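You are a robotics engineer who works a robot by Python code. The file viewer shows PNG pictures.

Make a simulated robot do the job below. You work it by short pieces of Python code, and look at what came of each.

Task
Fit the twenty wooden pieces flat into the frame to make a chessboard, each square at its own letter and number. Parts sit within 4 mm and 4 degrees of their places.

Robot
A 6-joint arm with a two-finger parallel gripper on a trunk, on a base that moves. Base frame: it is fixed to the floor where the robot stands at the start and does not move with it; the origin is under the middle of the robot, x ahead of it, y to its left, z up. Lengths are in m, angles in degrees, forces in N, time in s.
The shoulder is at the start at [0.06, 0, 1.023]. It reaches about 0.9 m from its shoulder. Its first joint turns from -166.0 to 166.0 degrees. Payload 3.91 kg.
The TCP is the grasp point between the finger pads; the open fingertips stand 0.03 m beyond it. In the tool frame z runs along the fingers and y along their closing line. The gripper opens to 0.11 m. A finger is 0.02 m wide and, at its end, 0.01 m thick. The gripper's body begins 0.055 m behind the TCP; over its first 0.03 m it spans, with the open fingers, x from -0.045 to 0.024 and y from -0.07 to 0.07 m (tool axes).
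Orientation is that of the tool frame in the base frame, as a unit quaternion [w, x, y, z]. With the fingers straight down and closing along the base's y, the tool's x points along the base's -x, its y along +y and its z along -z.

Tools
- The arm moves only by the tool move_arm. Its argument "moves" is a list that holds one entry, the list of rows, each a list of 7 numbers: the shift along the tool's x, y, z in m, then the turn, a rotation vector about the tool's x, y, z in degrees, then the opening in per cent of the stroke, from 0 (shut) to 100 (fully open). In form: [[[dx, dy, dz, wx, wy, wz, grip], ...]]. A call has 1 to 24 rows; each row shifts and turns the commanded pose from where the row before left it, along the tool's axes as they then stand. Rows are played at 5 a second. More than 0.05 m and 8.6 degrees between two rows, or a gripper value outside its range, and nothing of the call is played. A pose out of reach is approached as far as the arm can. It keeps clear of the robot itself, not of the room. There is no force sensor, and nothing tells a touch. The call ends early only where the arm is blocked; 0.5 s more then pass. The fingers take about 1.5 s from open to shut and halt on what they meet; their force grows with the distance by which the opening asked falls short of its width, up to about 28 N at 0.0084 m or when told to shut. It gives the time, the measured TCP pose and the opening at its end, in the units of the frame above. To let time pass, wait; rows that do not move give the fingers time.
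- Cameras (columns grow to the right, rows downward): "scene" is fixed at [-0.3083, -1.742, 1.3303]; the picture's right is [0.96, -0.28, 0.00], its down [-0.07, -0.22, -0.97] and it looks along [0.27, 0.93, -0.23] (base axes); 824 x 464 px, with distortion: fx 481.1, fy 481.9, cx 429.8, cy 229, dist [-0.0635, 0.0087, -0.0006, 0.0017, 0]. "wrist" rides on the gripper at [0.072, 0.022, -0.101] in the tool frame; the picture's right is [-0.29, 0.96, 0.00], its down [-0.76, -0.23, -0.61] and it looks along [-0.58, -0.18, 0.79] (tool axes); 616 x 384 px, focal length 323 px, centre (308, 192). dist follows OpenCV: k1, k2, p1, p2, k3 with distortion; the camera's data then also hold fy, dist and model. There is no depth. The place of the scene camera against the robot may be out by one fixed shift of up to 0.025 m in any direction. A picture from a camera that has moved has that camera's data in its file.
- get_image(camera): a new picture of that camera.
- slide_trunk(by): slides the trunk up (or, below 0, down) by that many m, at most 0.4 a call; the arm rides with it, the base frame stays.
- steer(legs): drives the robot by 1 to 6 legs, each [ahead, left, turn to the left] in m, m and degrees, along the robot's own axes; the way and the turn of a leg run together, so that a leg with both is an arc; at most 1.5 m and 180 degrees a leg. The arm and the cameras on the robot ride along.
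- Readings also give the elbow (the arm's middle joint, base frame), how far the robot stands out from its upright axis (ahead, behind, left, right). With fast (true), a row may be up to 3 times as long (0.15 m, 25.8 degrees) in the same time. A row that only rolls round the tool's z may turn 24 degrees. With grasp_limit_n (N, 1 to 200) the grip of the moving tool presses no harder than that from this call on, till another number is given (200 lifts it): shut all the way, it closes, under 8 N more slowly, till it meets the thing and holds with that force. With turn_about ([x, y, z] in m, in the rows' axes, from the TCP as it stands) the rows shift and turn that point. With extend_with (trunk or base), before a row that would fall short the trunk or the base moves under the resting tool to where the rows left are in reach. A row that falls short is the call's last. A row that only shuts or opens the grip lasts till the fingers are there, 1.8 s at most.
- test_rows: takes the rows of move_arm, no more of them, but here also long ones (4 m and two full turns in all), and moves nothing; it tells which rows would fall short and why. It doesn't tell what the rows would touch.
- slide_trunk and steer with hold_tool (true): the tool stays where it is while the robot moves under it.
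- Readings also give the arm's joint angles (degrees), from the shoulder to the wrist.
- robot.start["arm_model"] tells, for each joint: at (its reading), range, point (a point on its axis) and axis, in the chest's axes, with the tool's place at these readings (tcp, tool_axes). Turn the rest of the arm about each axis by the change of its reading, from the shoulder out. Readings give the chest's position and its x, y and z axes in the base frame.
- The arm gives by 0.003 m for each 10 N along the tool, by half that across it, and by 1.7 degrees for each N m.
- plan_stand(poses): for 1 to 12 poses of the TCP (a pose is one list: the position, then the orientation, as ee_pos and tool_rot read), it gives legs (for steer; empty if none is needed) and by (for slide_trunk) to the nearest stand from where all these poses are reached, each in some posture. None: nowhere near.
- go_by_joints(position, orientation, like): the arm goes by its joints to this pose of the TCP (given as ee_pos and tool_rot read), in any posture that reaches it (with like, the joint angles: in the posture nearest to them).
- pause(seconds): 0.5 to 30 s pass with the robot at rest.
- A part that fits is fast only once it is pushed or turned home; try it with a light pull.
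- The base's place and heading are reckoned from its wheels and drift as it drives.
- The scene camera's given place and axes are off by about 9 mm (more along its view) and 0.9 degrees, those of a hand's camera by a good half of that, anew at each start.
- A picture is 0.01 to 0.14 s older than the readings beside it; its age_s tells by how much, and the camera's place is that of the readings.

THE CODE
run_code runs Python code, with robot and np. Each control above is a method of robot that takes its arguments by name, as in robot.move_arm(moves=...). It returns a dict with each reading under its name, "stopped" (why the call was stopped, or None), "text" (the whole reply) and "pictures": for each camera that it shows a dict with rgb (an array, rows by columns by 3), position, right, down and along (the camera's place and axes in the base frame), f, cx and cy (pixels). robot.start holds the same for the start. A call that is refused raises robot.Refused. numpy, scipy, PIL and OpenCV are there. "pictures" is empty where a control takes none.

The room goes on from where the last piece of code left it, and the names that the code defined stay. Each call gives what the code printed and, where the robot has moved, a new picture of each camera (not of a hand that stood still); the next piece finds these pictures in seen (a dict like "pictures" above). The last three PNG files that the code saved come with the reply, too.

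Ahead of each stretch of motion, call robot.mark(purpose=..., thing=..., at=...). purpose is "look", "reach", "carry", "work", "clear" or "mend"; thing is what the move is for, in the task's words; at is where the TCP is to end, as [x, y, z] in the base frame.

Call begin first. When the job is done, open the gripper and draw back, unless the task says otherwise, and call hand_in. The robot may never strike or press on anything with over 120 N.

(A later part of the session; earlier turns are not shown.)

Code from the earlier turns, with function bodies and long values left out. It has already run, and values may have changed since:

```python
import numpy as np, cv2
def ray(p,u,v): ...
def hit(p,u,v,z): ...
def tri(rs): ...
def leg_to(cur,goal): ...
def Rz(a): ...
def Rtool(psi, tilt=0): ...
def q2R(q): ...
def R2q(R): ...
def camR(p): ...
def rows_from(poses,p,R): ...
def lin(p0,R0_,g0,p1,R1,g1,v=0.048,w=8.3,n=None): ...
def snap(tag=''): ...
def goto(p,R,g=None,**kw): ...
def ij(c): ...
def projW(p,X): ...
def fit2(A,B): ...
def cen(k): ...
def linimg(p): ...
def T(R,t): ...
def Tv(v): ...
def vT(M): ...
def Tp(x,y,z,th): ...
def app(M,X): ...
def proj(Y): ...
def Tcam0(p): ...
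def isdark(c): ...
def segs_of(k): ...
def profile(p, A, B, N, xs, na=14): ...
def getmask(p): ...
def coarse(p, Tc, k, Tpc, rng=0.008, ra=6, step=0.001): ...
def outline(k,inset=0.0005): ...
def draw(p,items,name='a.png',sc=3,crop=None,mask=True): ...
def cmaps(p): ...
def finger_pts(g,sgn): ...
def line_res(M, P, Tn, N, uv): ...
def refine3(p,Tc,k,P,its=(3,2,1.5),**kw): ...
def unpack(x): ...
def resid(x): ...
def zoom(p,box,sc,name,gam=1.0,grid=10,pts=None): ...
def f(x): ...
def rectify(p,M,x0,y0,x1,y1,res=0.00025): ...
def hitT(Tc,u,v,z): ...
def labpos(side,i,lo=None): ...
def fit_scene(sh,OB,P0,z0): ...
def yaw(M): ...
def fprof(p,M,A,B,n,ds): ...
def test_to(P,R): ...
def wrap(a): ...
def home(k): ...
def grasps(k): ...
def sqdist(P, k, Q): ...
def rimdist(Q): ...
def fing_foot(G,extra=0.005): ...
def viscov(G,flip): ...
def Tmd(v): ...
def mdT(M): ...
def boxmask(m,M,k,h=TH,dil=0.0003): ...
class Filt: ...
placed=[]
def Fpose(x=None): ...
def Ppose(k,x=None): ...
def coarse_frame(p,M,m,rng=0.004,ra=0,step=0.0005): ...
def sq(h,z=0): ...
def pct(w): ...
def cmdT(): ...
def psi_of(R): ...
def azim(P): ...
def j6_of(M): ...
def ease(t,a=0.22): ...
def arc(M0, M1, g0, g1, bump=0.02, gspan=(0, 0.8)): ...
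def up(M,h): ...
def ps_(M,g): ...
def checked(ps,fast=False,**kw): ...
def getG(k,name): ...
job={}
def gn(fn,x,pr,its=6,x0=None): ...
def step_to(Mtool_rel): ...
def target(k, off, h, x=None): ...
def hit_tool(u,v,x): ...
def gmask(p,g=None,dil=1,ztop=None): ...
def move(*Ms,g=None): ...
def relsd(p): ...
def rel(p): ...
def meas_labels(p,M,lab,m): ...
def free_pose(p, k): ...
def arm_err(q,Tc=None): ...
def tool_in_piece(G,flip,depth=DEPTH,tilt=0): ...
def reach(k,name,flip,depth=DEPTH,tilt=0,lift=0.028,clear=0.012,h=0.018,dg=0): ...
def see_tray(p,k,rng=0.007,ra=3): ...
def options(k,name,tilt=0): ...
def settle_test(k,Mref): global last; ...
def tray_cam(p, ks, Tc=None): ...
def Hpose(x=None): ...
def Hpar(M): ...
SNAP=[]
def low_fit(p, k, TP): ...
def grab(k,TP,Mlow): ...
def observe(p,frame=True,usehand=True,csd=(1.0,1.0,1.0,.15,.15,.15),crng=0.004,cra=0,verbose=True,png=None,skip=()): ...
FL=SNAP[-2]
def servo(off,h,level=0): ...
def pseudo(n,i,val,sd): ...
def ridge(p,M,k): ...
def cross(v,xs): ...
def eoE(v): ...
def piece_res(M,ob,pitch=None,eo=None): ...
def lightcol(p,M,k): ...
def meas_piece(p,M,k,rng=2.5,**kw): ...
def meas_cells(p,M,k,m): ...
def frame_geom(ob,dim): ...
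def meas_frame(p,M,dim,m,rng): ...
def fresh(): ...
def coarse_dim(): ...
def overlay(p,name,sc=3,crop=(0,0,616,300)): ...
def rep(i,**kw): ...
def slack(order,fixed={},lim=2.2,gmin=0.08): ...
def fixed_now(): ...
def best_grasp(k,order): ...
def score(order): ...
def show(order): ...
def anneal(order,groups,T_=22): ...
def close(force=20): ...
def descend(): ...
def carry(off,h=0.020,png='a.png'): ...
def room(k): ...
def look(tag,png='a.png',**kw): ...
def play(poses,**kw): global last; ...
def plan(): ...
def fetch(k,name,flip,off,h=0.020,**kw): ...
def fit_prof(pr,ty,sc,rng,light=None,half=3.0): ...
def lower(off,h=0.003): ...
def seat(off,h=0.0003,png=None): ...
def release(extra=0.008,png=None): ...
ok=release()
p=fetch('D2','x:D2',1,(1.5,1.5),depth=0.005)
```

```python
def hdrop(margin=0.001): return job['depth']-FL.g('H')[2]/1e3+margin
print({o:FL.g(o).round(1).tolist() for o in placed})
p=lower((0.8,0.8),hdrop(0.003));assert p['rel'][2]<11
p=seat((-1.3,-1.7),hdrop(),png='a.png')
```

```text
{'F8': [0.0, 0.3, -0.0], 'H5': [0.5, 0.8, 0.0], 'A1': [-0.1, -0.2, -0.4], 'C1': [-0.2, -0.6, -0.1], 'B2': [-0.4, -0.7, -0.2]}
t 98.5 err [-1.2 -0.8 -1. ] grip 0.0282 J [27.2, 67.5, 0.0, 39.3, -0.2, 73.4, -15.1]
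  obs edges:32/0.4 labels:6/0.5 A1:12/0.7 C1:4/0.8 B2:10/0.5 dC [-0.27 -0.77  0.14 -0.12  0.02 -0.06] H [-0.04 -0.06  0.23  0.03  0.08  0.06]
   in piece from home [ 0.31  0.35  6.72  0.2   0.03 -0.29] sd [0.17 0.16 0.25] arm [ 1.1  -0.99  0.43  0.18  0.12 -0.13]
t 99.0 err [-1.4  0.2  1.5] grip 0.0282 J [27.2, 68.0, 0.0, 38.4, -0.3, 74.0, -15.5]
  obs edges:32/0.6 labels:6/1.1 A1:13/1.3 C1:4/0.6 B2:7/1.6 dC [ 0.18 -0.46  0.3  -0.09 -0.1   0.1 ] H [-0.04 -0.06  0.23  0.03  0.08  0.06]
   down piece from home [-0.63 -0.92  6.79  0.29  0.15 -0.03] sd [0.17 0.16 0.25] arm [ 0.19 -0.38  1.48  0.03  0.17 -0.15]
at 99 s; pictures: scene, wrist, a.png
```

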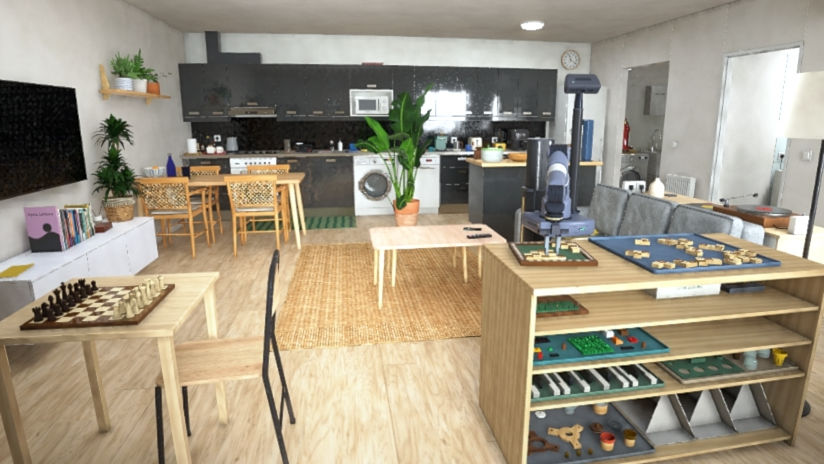

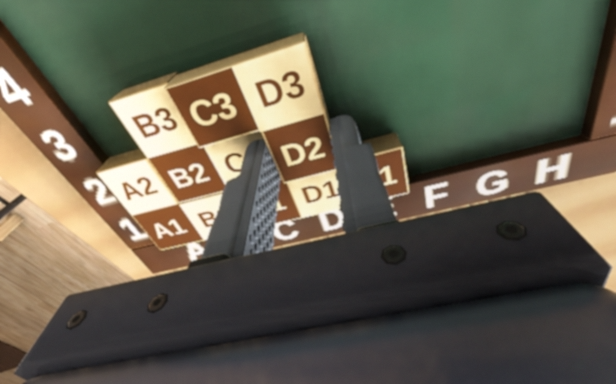

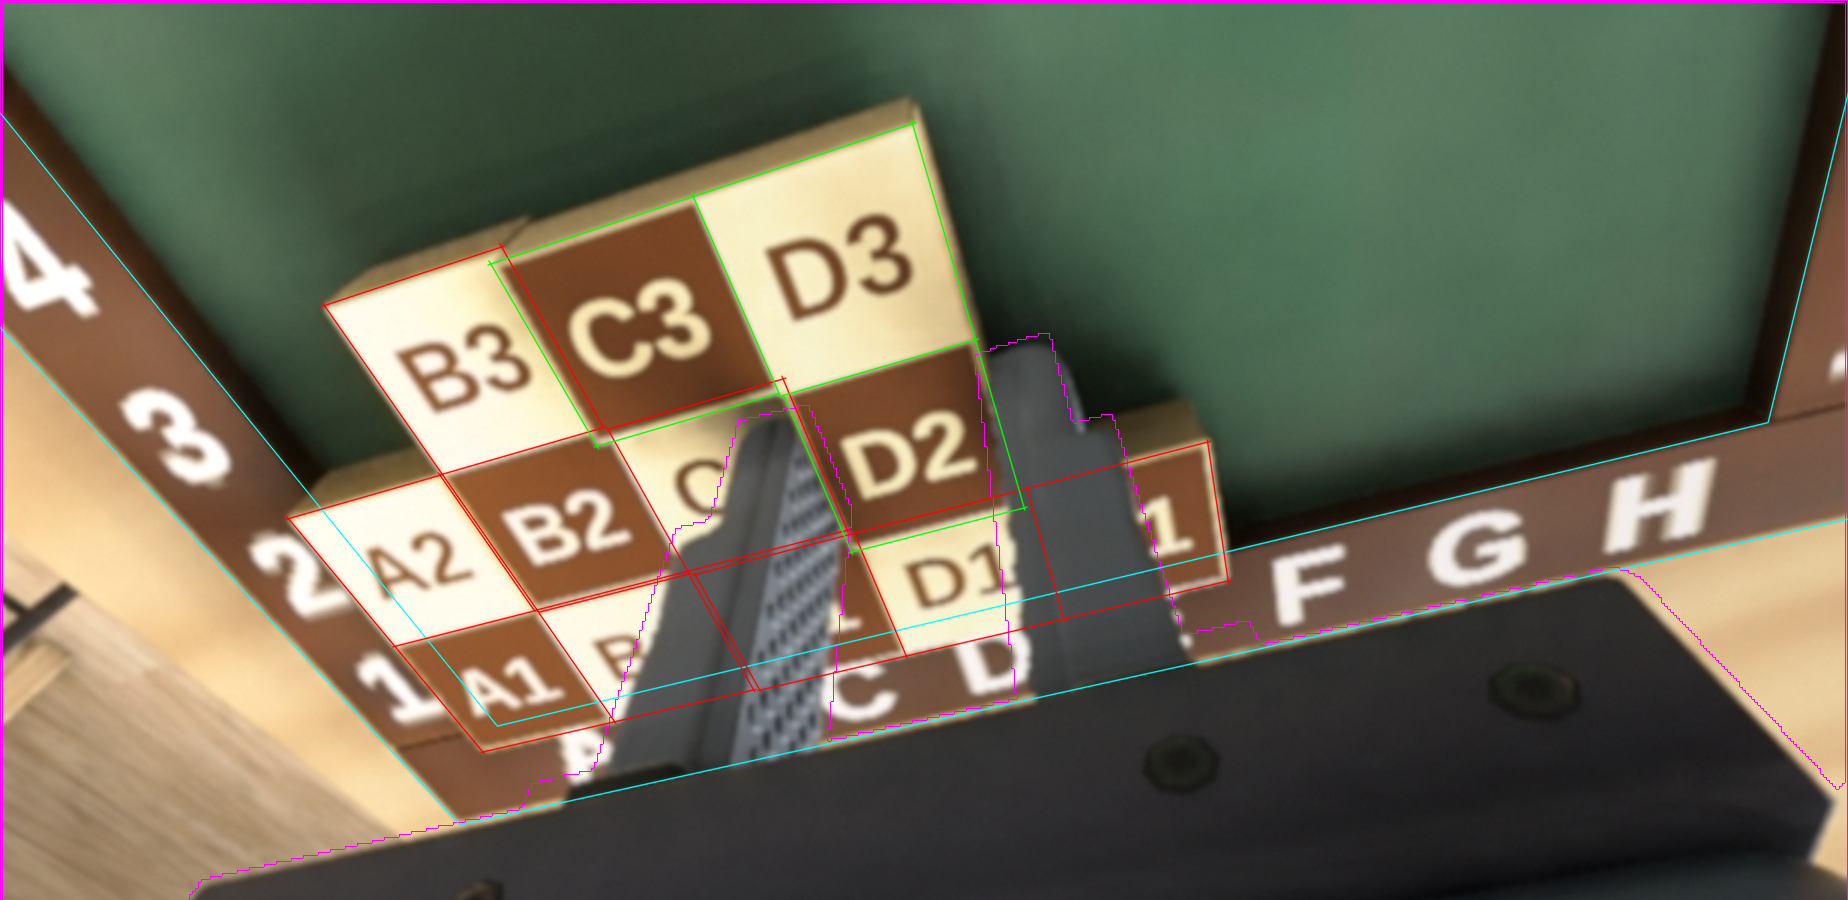

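```python
def shake(sd=0.3):
    for o in placed: FL.noise(o,[sd,sd,sd*0.7])
def seat(off,h=0.0003,png=None):
    M1=servo(off,h);H=cmdT()[2,3]-M1[2,3];move(up(M1,0.6*H),M1);shake(0.25);return look('down',png=png)
FL=SNAP[-1];shake(0.3);q=observe(job['p'],usehand=False);q['rel']=rel(q);print(q['rel'].round(2),{o:FL.g(o).round(1).tolist() for o in placed})
ok=release(png='a.png')
```

```text
obs edges:32/0.4 labels:6/0.6 A1:13/0.7 C1:4/0.4 B2:9/0.5 dC [-0.01 -0.27  0.39 -0.07 -0.04  0.07] H [-0.04 -0.06  0.23  0.03  0.08  0.06]
[-0.74 -1.06  6.83  0.3   0.13  0.04] {'F8': [0.0, 0.3, -0.1], 'H5': [0.5, 0.8, 0.0], 'A1': [-0.6, -0.3, -0.4], 'C1': [-0.3, -1.0, 0.0], 'B2': [-1.1, -1.1, -0.1]}
t 99.6 err [-1.8  0.3  1.4] grip 0.0365 J [27.2, 68.0, 0.0, 38.4, -0.3, 73.9, -15.5]
  obs edges:32/0.5 labels:6/0.8 A1:13/0.7 C1:8/0.7 B2:10/0.4 D2:18/0.5 dC [ 0.07 -0.    0.31  0.02 -0.06  0.07] 
  laid D2 [-0.83 -0.73  1.08] free fit [-0.8  -0.72  0.05  0.73  0.26  0.93] sd z,tilt [0.35 0.8  0.76] 18 0.21 zp [8.06] arm [ 0.48 -0.74  1.48 -0.01  0.23 -0.1 ]
  all {'F8': [0.1, 0.3, -0.1], 'H5': [0.5, 0.8, 0.0], 'A1': [-0.8, -0.5, -0.3], 'C1': [-0.3, -1.0, -0.0], 'B2': [-1.4, -1.0, -0.1], 'D2': [-0.8, -0.7, 1.1]} [120.34 145.97   6.69   0.72]
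at 100 s; pictures: scene, wrist, a.png
```

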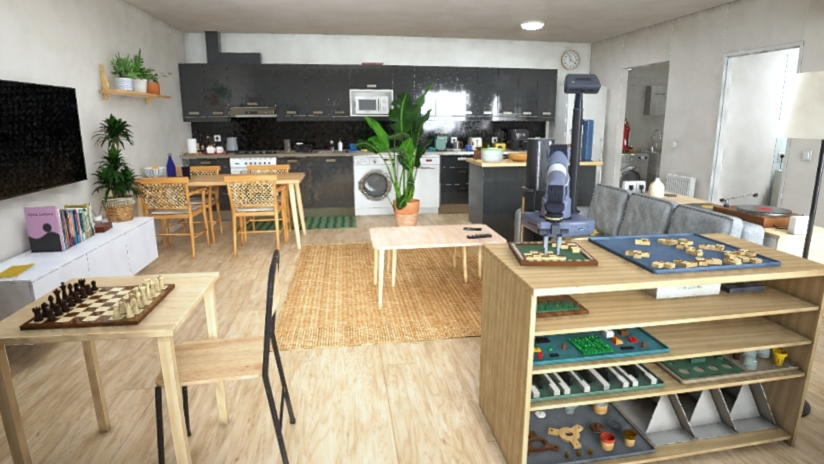

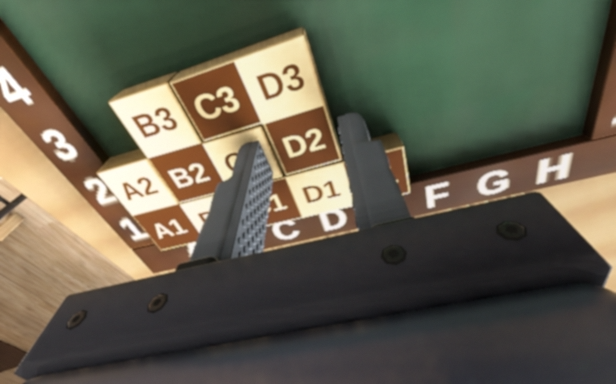

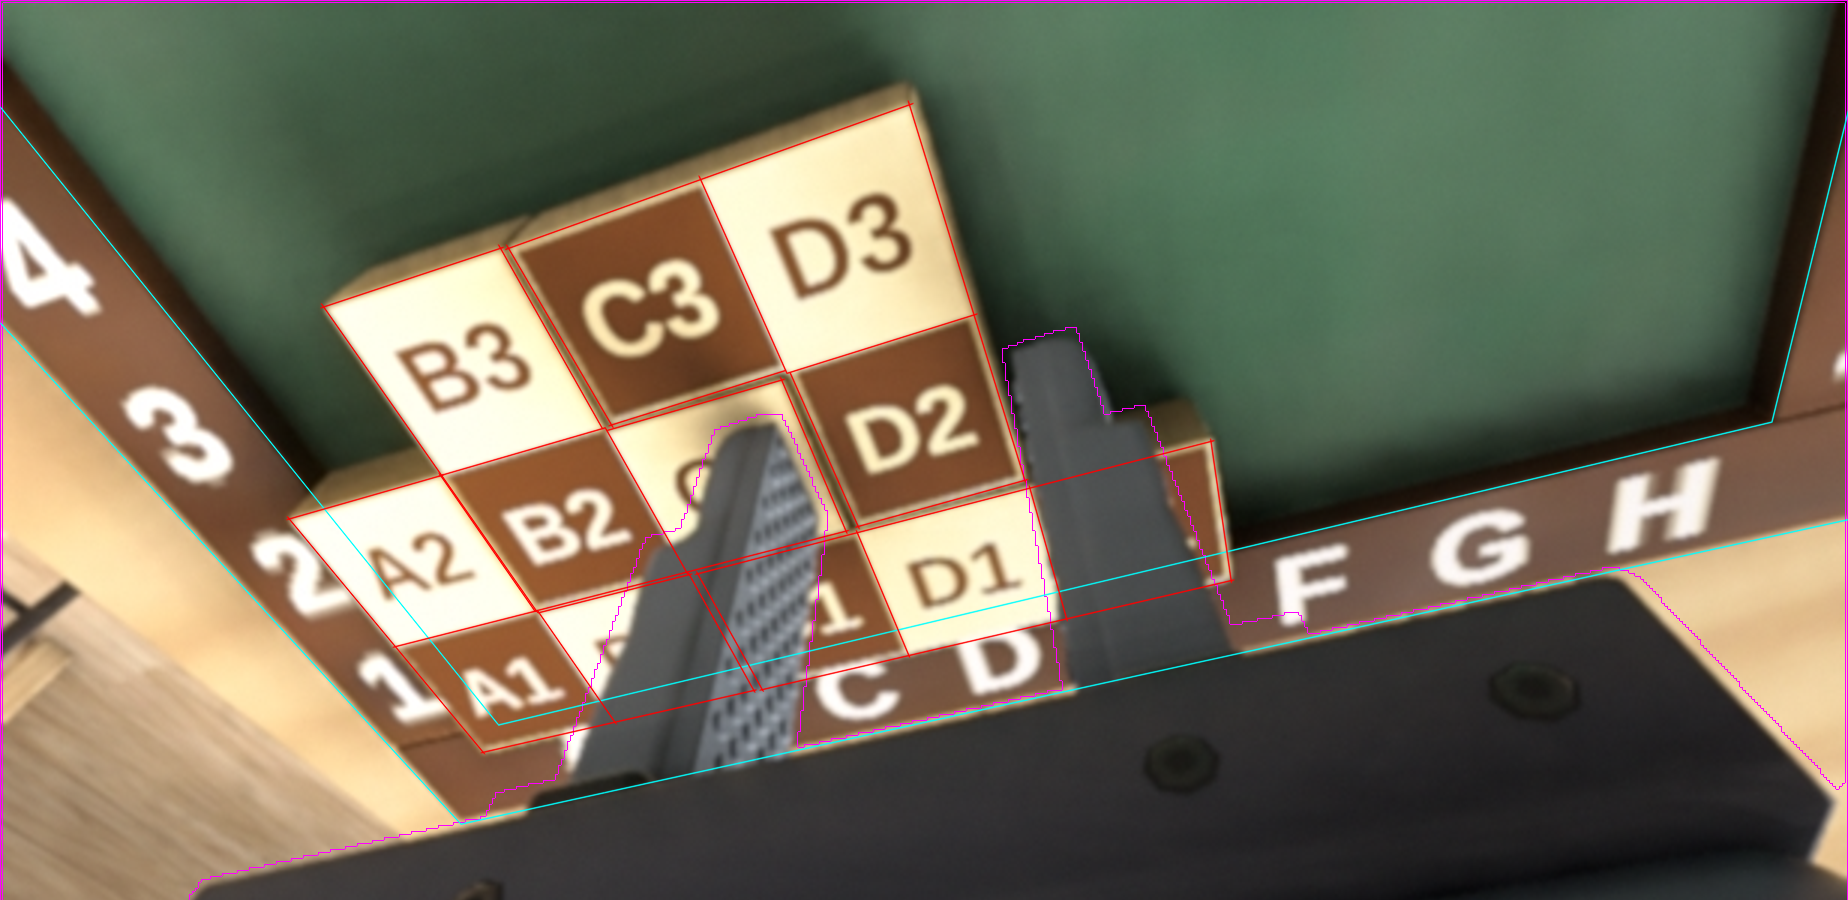

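```python
D=plan()
p=fetch('A3','x:A4',1,(-3,1.5))
```

```text
plan: infeasible
t 104.7 err [-1.  -0.9  0. ] grip 0.0404 J [-35.3, 63.4, 0.0, 45.7, -0.2, 70.9, 93.7]
  tray A3 score 0.87 vis 1.00 n 14 rms 0.08 world shift [ 1.6  0.2 -1. ] 0.1
t 105.8 err [ 1.1 -0.2 -0.4] grip 0.0404 J [-35.5, 65.5, 0.0, 46.2, -0.2, 68.4, 94.4]
  low n 12 rms 0.12 tool-frame error [-1.42 -1.77  0.6  -0.02  0.23 -0.35]
t 106.7 err [ 0.9  0.  -0.6] grip 0.0284 J [-35.4, 65.4, 0.0, 46.3, 0.0, 68.3, 94.2]
  obs held:4/0.2  H [-1.85 -0.47  0.36 -0.07  0.17  0.02]
t 112.5 err [-1.3  0.8 -0.1] grip 0.0284 J [37.2, 61.9, 0.0, 48.4, -0.4, 69.9, -25.1]
  obs held:7/0.5 edges:5/0.2 labels:2/0.6 C1:1/0.0 B2:4/0.6 D2:18/0.5 dC [-0.56  0.03 -0.71 -0.05  0.01 -0.  ] H [-1.88 -0.45  0.34 -0.08  0.1   0.06]
   hover piece from home [-5.08  1.48 20.39  0.25  0.07 -0.2 ] sd [0.18 0.31 0.43] arm [ 1.1  -1.53  0.33 -0.08  0.26 -0.16]
  room [[-0.55, -0.57], [-1.25, 99.0]]
at 113 s; pictures: scene, wrist, a.png
```

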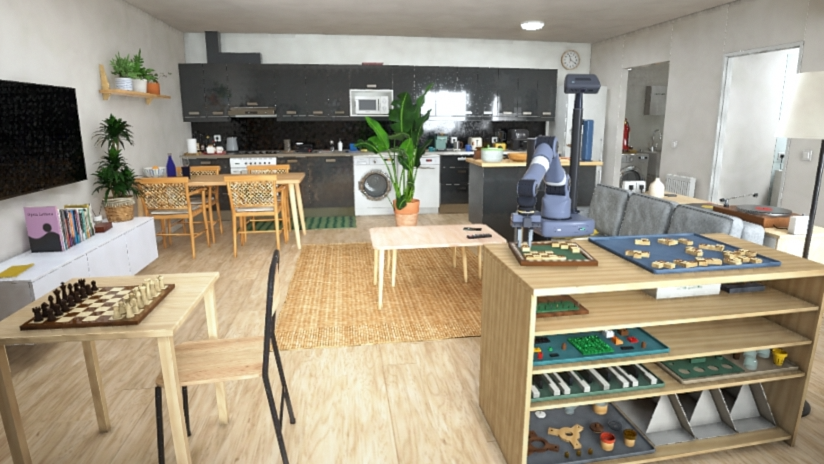

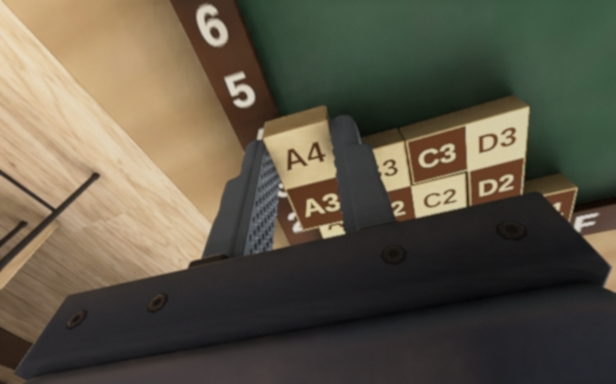

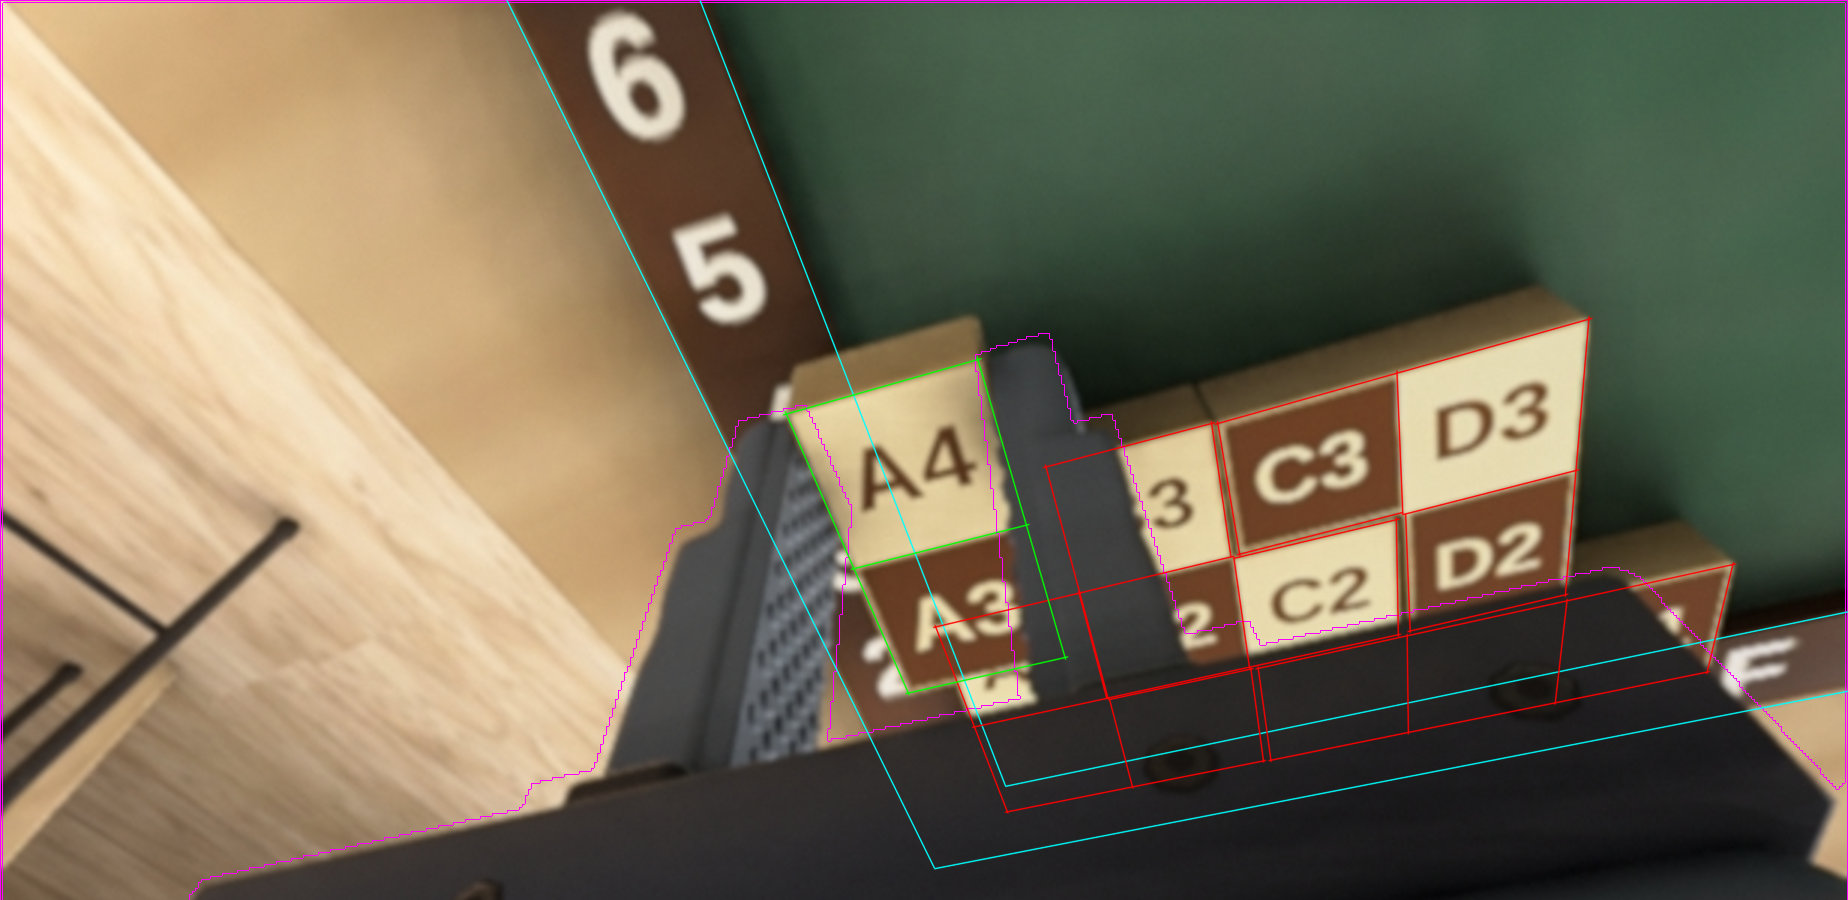

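```python
p=lower((-2.8,0.8),0.009)
assert 7.3<p['rel'][2]<11.5
M1=servo((0.6,0.0),0.0085);move(M1);shake(0.4);p=look('side');print(room('A3')[0].round(2).tolist(),{o:FL.g(o).round(1).tolist() for o in placed})
```

```text
t 113.5 err [ 0.  -0.4 -0.7] grip 0.0284 J [36.9, 62.7, 0.0, 48.9, -0.4, 68.5, -25.2]
  obs edges:6/0.2 labels:2/0.3 C1:1/0.1 D2:14/0.5 dC [ 0.1  -0.05 -0.14 -0.07  0.04 -0.05] H [-1.88 -0.45  0.34 -0.08  0.1   0.06]
   in piece from home [-1.03  0.2   8.68  0.14  0.06  0.14] sd [0.17 0.31 0.4 ] arm [ 0.86  0.22 -0.05 -0.02  0.18 -0.03]
t 114.0 err [ 0.2 -0.3  0.2] grip 0.0284 J [36.8, 62.6, 0.0, 49.1, -0.4, 68.3, -25.1]
  obs edges:8/0.8 labels:2/0.2 D2:14/0.5 dC [-0.22 -0.52 -0.25 -0.08  0.03  0.04] H [-1.88 -0.45  0.34 -0.08  0.1   0.06]
   side piece from home [-0.21  0.24  8.55  0.15  0.08  0.11] sd [0.24 0.34 0.49] arm [ 1.11 -0.58  0.03 -0.05  0.19  0.09]
[[-0.55, -0.58], [-1.26, 99.0]] {'F8': [0.1, 0.3, -0.1], 'H5': [0.6, 0.8, 0.0], 'A1': [-0.8, -0.5, -0.3], 'C1': [-0.3, -1.0, 0.0], 'B2': [-1.4, -1.1, -0.1], 'D2': [-0.8, -0.8, 1.0]}
at 114 s; pictures: scene, wrist, a.png
```

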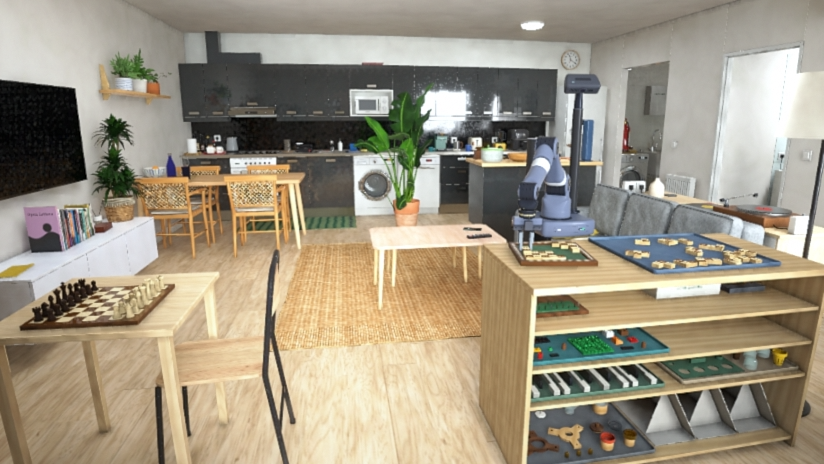

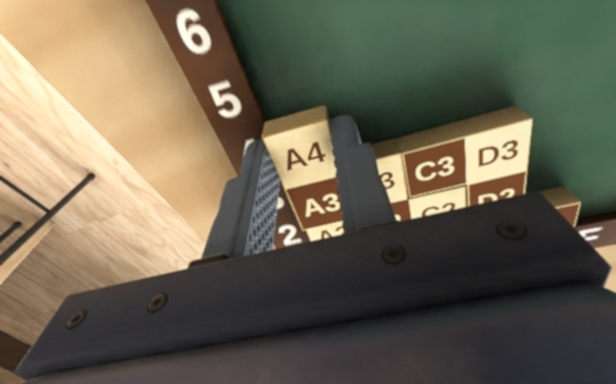

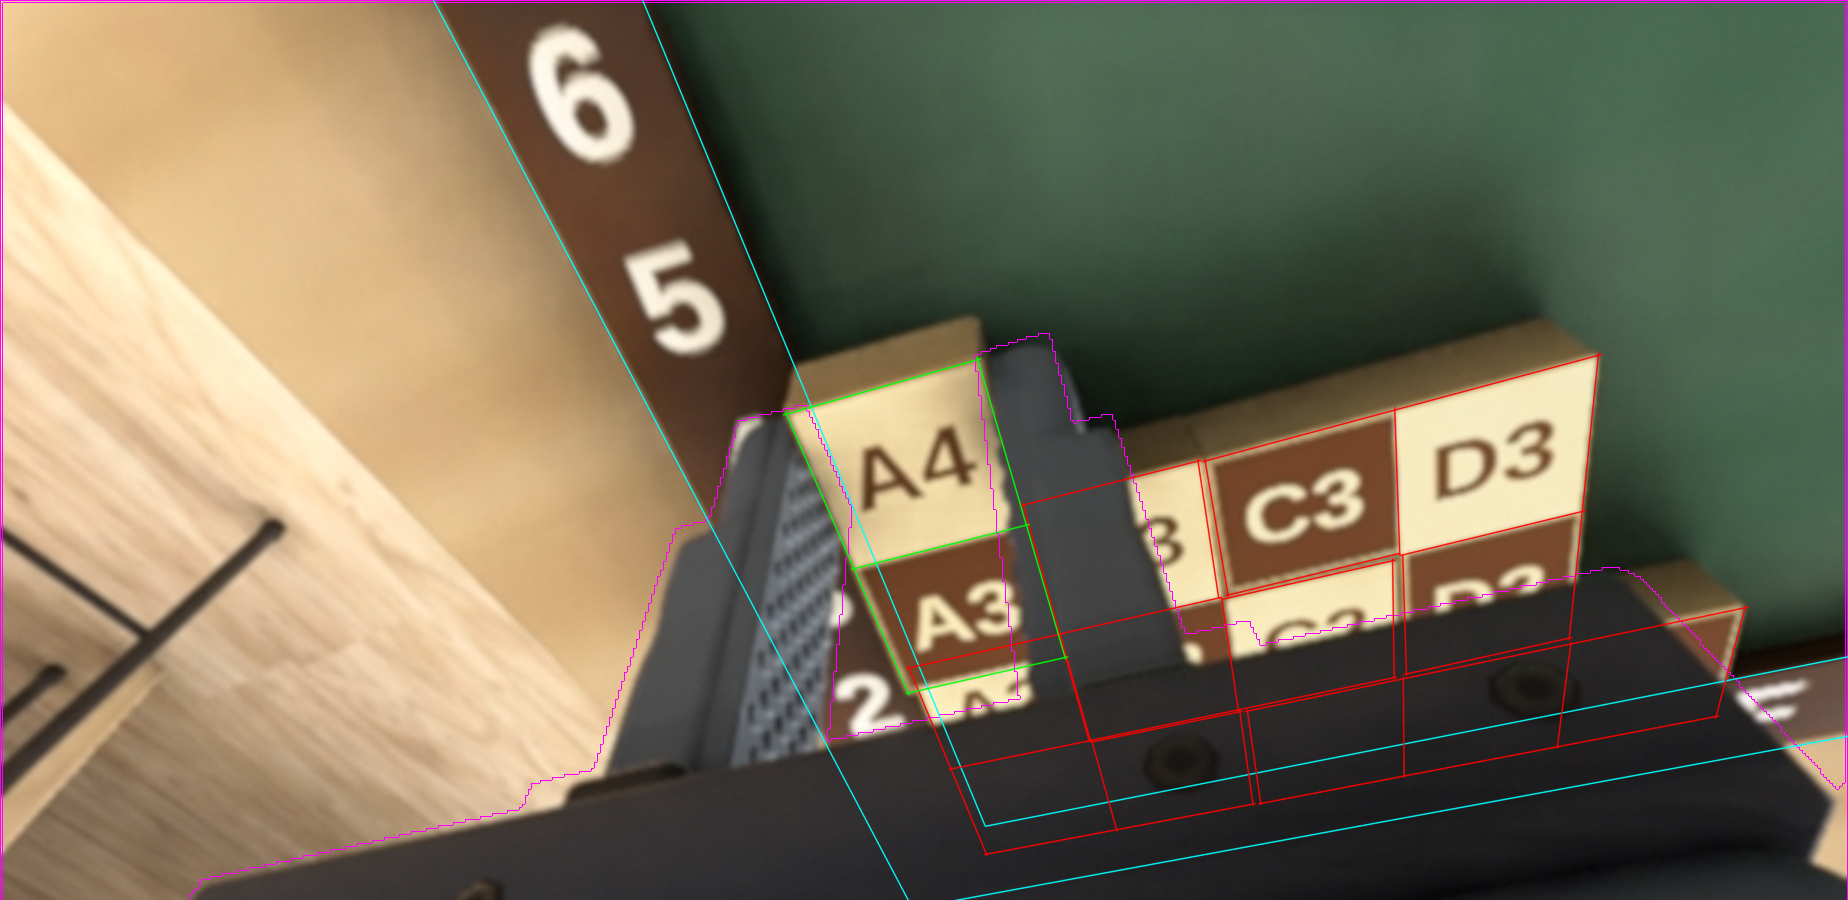

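```python
M1=servo((0.0,-0.2),0.0035);move(up(M1,0.0025),M1);shake(0.2);p=look('in',png=None)
if p['rel'][2]<5.5:
    p=seat((-0.3,-1.3),0.0002,png='a.png')
```

```text
t 114.8 err [ 0.7 -0.2  0.3] grip 0.0284 J [36.7, 63.1, 0.0, 49.2, -0.4, 67.8, -24.9]
  obs edges:7/0.7 labels:2/0.6 D2:14/1.1 dC [-0.26  0.09  1.33 -0.11  0.07  0.03] H [-1.88 -0.45  0.34 -0.08  0.1   0.06]
   in piece from home [ 0.72 -1.    1.59  0.14  0.05  0.09] sd [0.23 0.34 0.46] arm [ 1.44  0.36 -1.83 -0.02  0.21  0.17]
t 115.4 err [ 0.2 -0.  -0.1] grip 0.0284 J [36.7, 63.4, 0.0, 48.7, -0.4, 68.0, -24.5]
  obs edges:7/0.8 labels:2/0.5 C1:1/0.4 D2:14/0.6 dC [-0.7  -0.68  0.53 -0.08  0.11 -0.06] H [-1.88 -0.45  0.34 -0.08  0.1   0.06]
   down piece from home [-0.35 -1.69  1.34  0.12 -0.   -0.31] sd [0.21 0.33 0.44] arm [ 1.83  0.59 -0.67  0.03  0.21 -0.15]
at 115 s; pictures: scene, wrist, a.png
```

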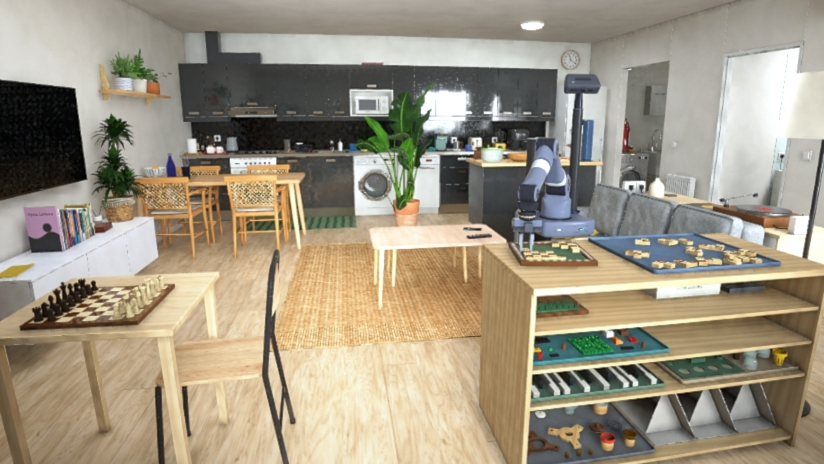

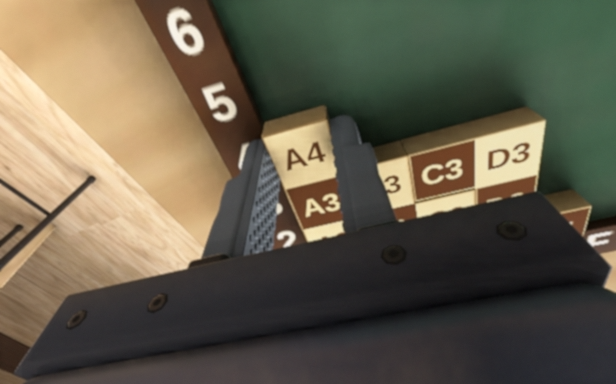

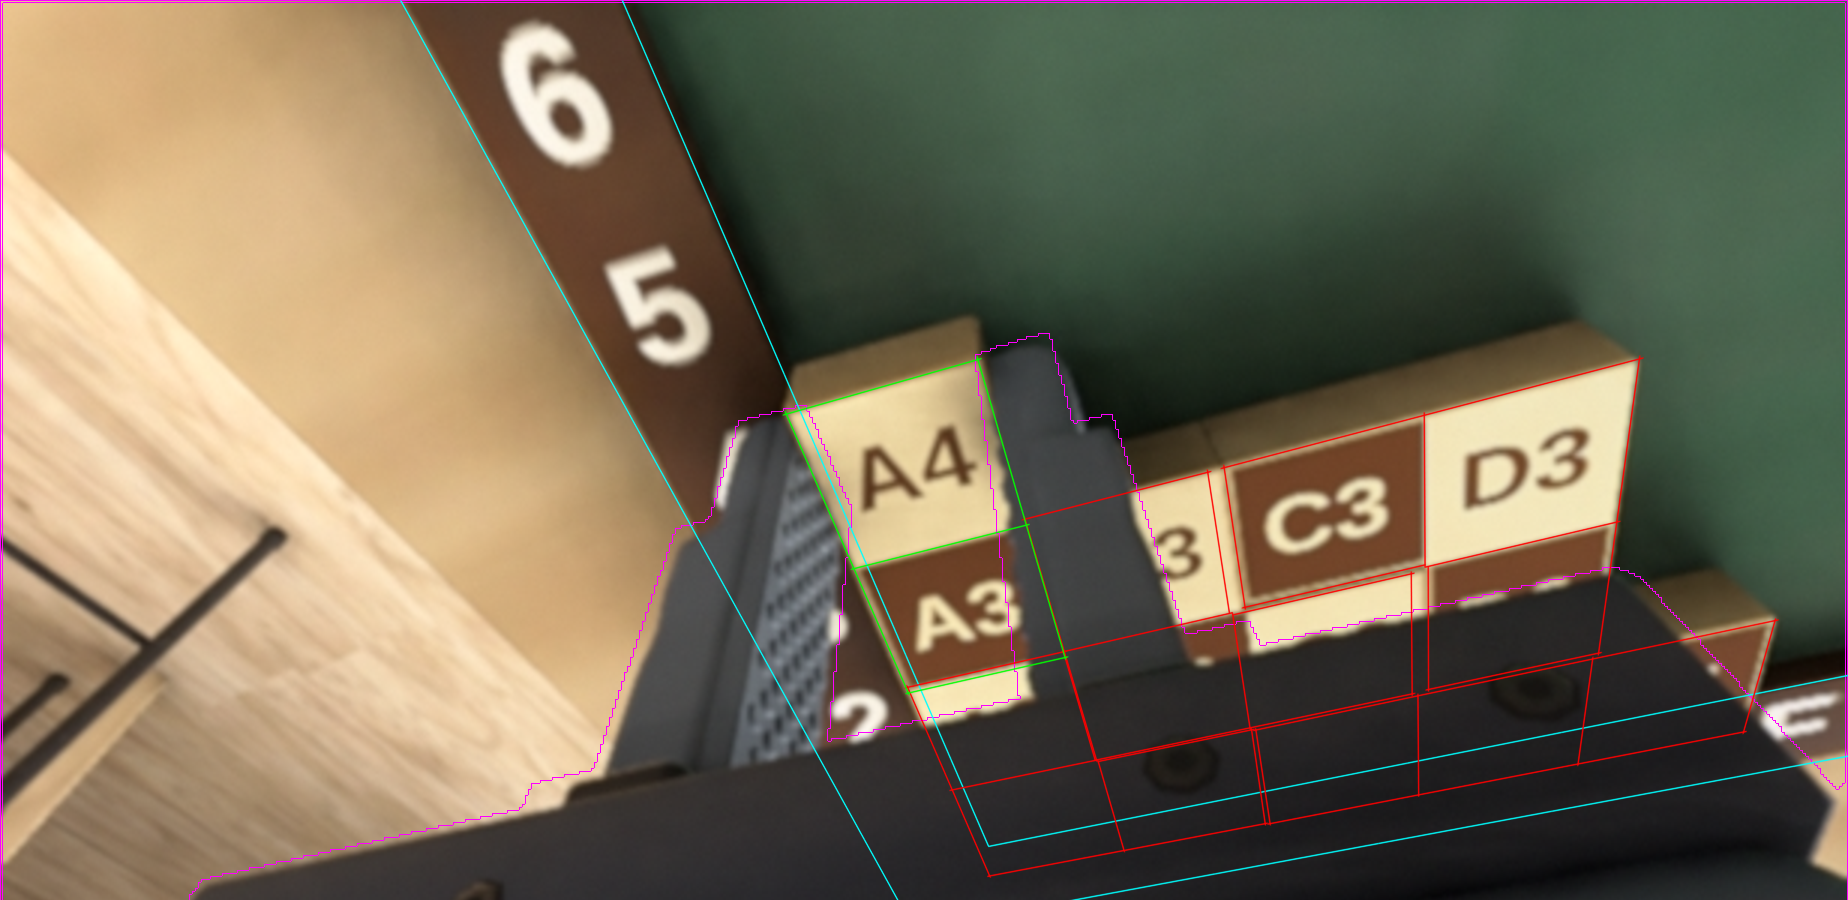

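```python
FL.x[FL.ix['B2'][0]]+=0.9;FL.noise('B2',[.6,.3,.4]);FL.noise('D2',[.4,.2,.3])
ok=release();assert ok
RGAP=0.7
D=plan()
p=fetch('H2','x:H2+H3',1,(-2.0,-0.2),h=0.016)
```

```text
t 116.0 err [-0.3  0.4  0.8] grip 0.0367 J [36.7, 63.4, 0.0, 48.7, -0.4, 68.1, -24.4]
  obs edges:8/0.4 labels:2/0.2 C1:1/0.1 D2:14/0.4 A3:12/0.6 dC [-0.2   0.08  0.18 -0.15 -0.03 -0.01] 
  laid A3 [ 1.18 -0.45 -0.75] free fit [ 0.81 -1.61 -1.79 -0.2   0.4  -1.06] sd z,tilt [0.97 0.91 0.84] 12 0.09 zp [8.03] arm [ 1.3   1.4  -0.24 -0.05  0.12 -0.19]
  all {'F8': [0.1, 0.3, -0.1], 'H5': [0.6, 0.8, 0.0], 'A1': [-0.8, -0.6, -0.3], 'C1': [-0.9, -1.0, 0.0], 'B2': [-0.6, -1.1, -0.1], 'D2': [0.3, -1.1, 0.1], 'A3': [1.2, -0.5, -0.8]} [120.29 146.05   6.63   0.82]
Traceback (most recent call last):
  File "code68", line 3, in <module>
    ok=release();assert ok
                        ^^
AssertionError
at 116 s; pictures: scene, wrist
```

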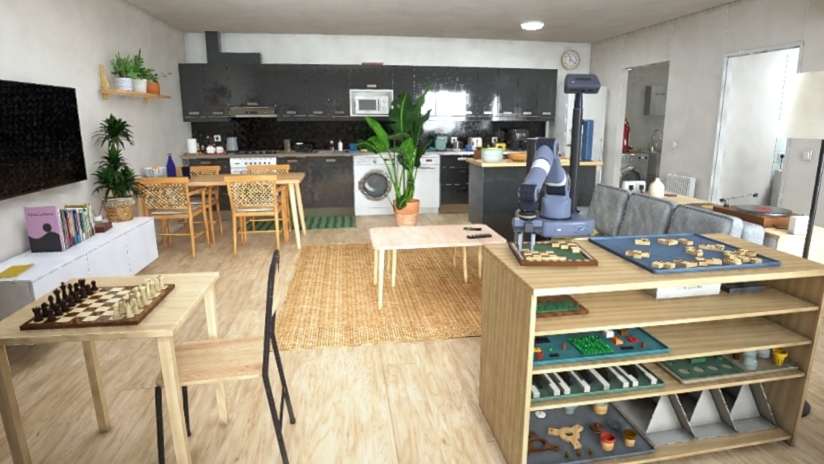

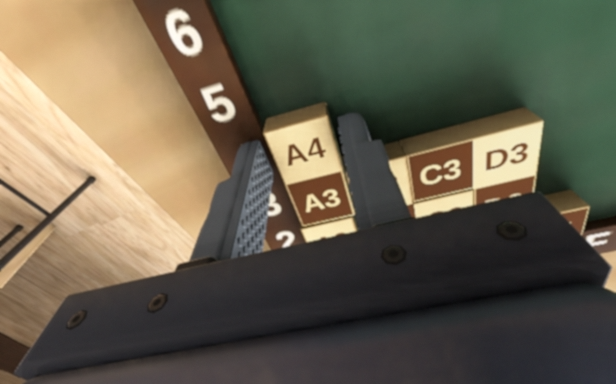

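```python
overlay(job['p'],'b.png',crop=(120,0,616,280))
_rel=release
def release(**kw):
    _rel(**kw);e=job['p']['flat'];return -2.6<e[2]<1.6 and np.abs(e[3:5]).max()<2.2
RGAP=0.7
p=fetch('H2','x:H2+H3',1,(-2.0,-0.2),h=0.016)
```

```text
t 121.7 err [ 0.6 -1.6 -1.2] grip 0.0408 J [-41.8, 62.4, 0.0, 47.8, 0.1, 69.8, 38.7]
  tray H2 score 0.89 vis 1.00 n 18 rms 0.15 world shift [ 4.4  0.5 -0.4] 0.2
t 122.6 err [-1.  -1.8  0. ] grip 0.0408 J [-41.8, 64.1, 0.0, 49.0, 0.0, 67.1, 38.2]
  low n 18 rms 0.16 tool-frame error [ 0.13  0.74 -0.06 -0.09 -0.11  0.22]
t 123.8 err [-1.1 -1.5  0.3] grip 0.0284 J [-41.8, 63.9, 0.0, 49.3, 0.4, 66.7, 38.0]
  obs held:8/0.3  H [-0.27 -0.3   0.   -0.18 -0.11  0.02]
t 128.6 err [-0.2 -1.9  1.3] grip 0.0284 J [16.7, 61.2, 0.0, 50.5, -0.4, 68.6, -4.7]
  obs held:7/0.3 edges:12/0.3 labels:2/0.4 A1:8/1.0 C1:10/1.5 B2:3/0.1 D2:20/0.6 dC [ 0.08  0.45 -0.29  0.05 -0.02  0.03] H [-0.31 -0.29  0.06 -0.19 -0.11  0.04]
   hover piece from home [-2.59 -2.92 16.94  0.13 -0.05 -0.09] sd [0.16 0.3  0.45] arm [ 2.74 -0.41  0.86  0.04  0.15 -0.06]
  room [[-99.0, 0.7], [-99.0, 99.0]]
at 129 s; pictures: scene, wrist, b.png, a.png
```

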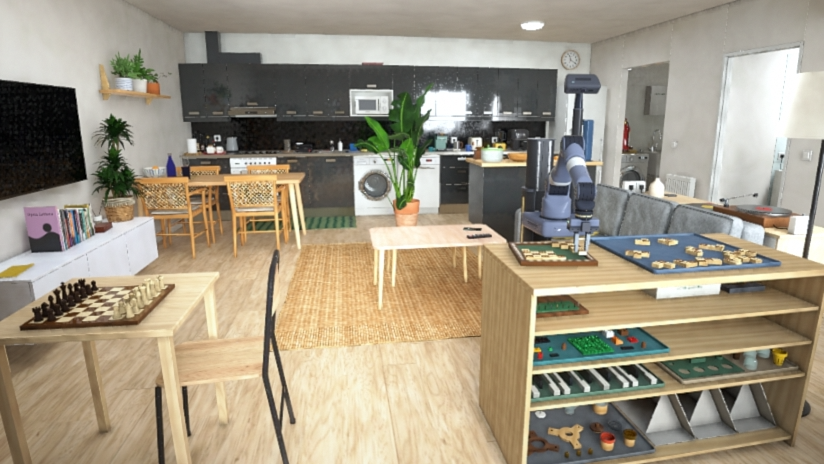

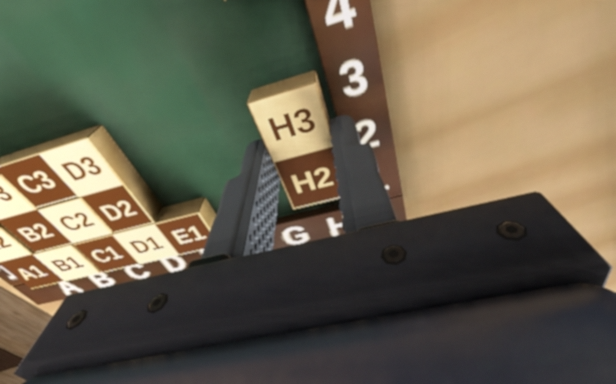

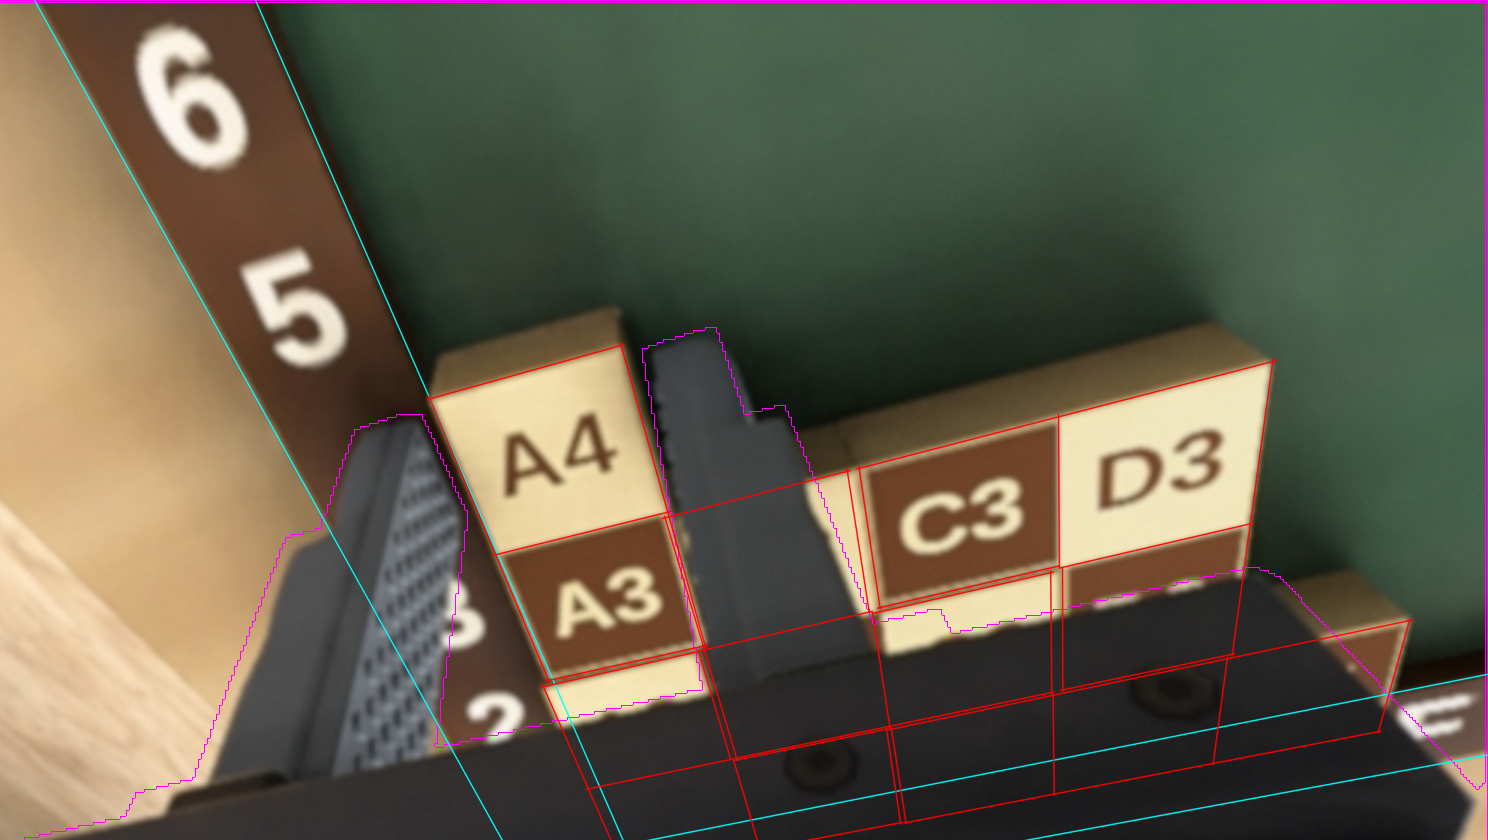

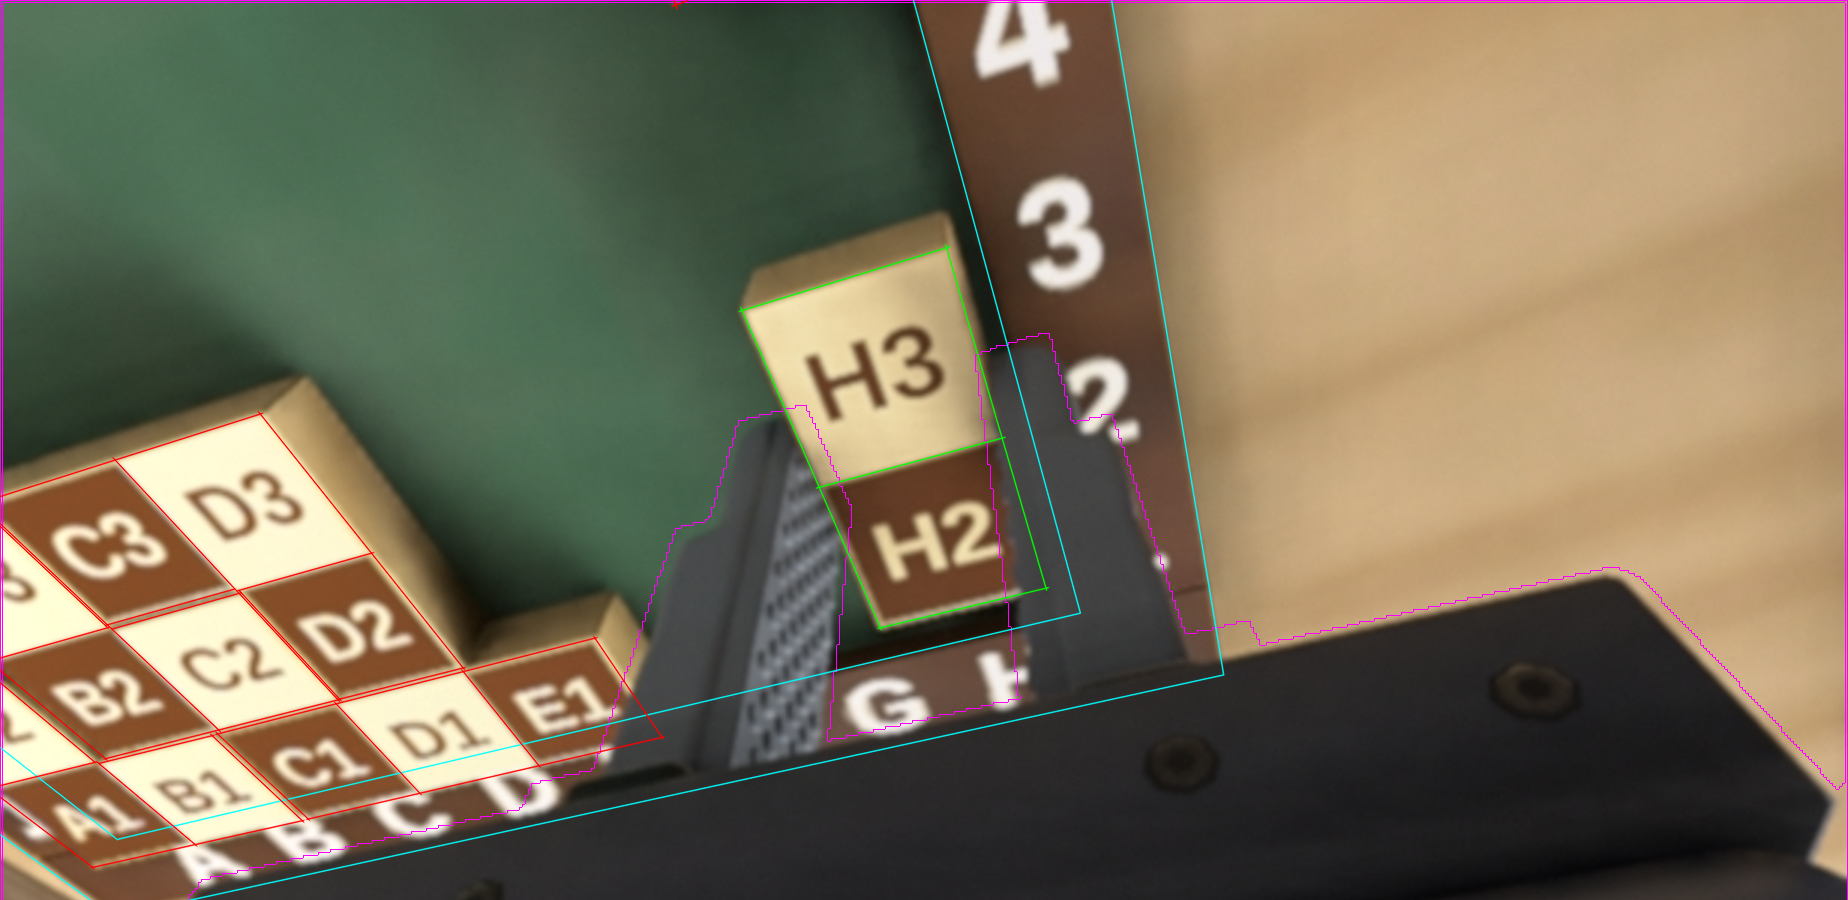

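```python
MEAN=np.array([1.2,-0.25,-0.3]);KEEP=np.array([0.62,0.15,0.3])
def lower(off,h=0.003,png=None):
    M1=servo(off,h);p=job['p']
    if p['tag'].startswith('hover'):
        e=arm_err(p)[:3];M1[:3,3]-=Rz(azim(M1[:3,3]))@((KEEP-1)*(e-MEAN))/1e3
    H=cmdT()[2,3]-M1[2,3];move(up(M1,0.75*H),up(M1,0.2*H),M1);return look('in',png=png)
p=lower((-1.5,-0.3));assert p['rel'][2]<5.5
p=seat((0.6,-0.3),0.0)
print({o:FL.g(o).round(1).tolist() for o in placed})
```

```text
t 129.5 err [ 0.5 -1.1  1. ] grip 0.0284 J [16.5, 61.8, 0.0, 51.9, -0.4, 66.6, -4.5]
  obs edges:12/0.6 H5:1/0.1 A1:4/0.4 C1:4/0.5 B2:2/0.1 D2:16/0.7 dC [ 0.36  0.18 -0.22 -0.06 -0.09 -0.03] H [-0.31 -0.29  0.06 -0.19 -0.11  0.04]
   in piece from home [-0.75  0.32  3.55  0.14  0.03 -0.09] sd [0.15 0.29 0.42] arm [ 1.49  0.39  0.58 -0.02  0.16 -0.15]
t 130.1 err [-0.6 -0.1  1. ] grip 0.0284 J [16.4, 62.3, 0.0, 51.5, -0.3, 66.6, -4.5]
  obs edges:9/0.4 A1:4/0.3 C1:4/0.7 B2:2/0.1 D2:16/0.6 dC [-0.86  0.03  0.    0.02 -0.08 -0.09] H [-0.31 -0.29  0.06 -0.19 -0.11  0.04]
   down piece from home [ 0.42 -0.66  1.28  0.14  0.   -0.08] sd [0.16 0.34 0.43] arm [ 1.91  0.38  1.86  0.01  0.16 -0.24]
{'F8': [0.1, 0.4, -0.1], 'H5': [0.6, 1.1, 0.0], 'A1': [-1.4, -1.0, -0.3], 'C1': [-0.8, -1.0, 0.1], 'B2': [0.8, -1.2, -0.1], 'D2': [0.4, -1.1, -0.1], 'A3': [1.2, -0.4, -0.8]}
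at 130 s; pictures: scene, wrist
```

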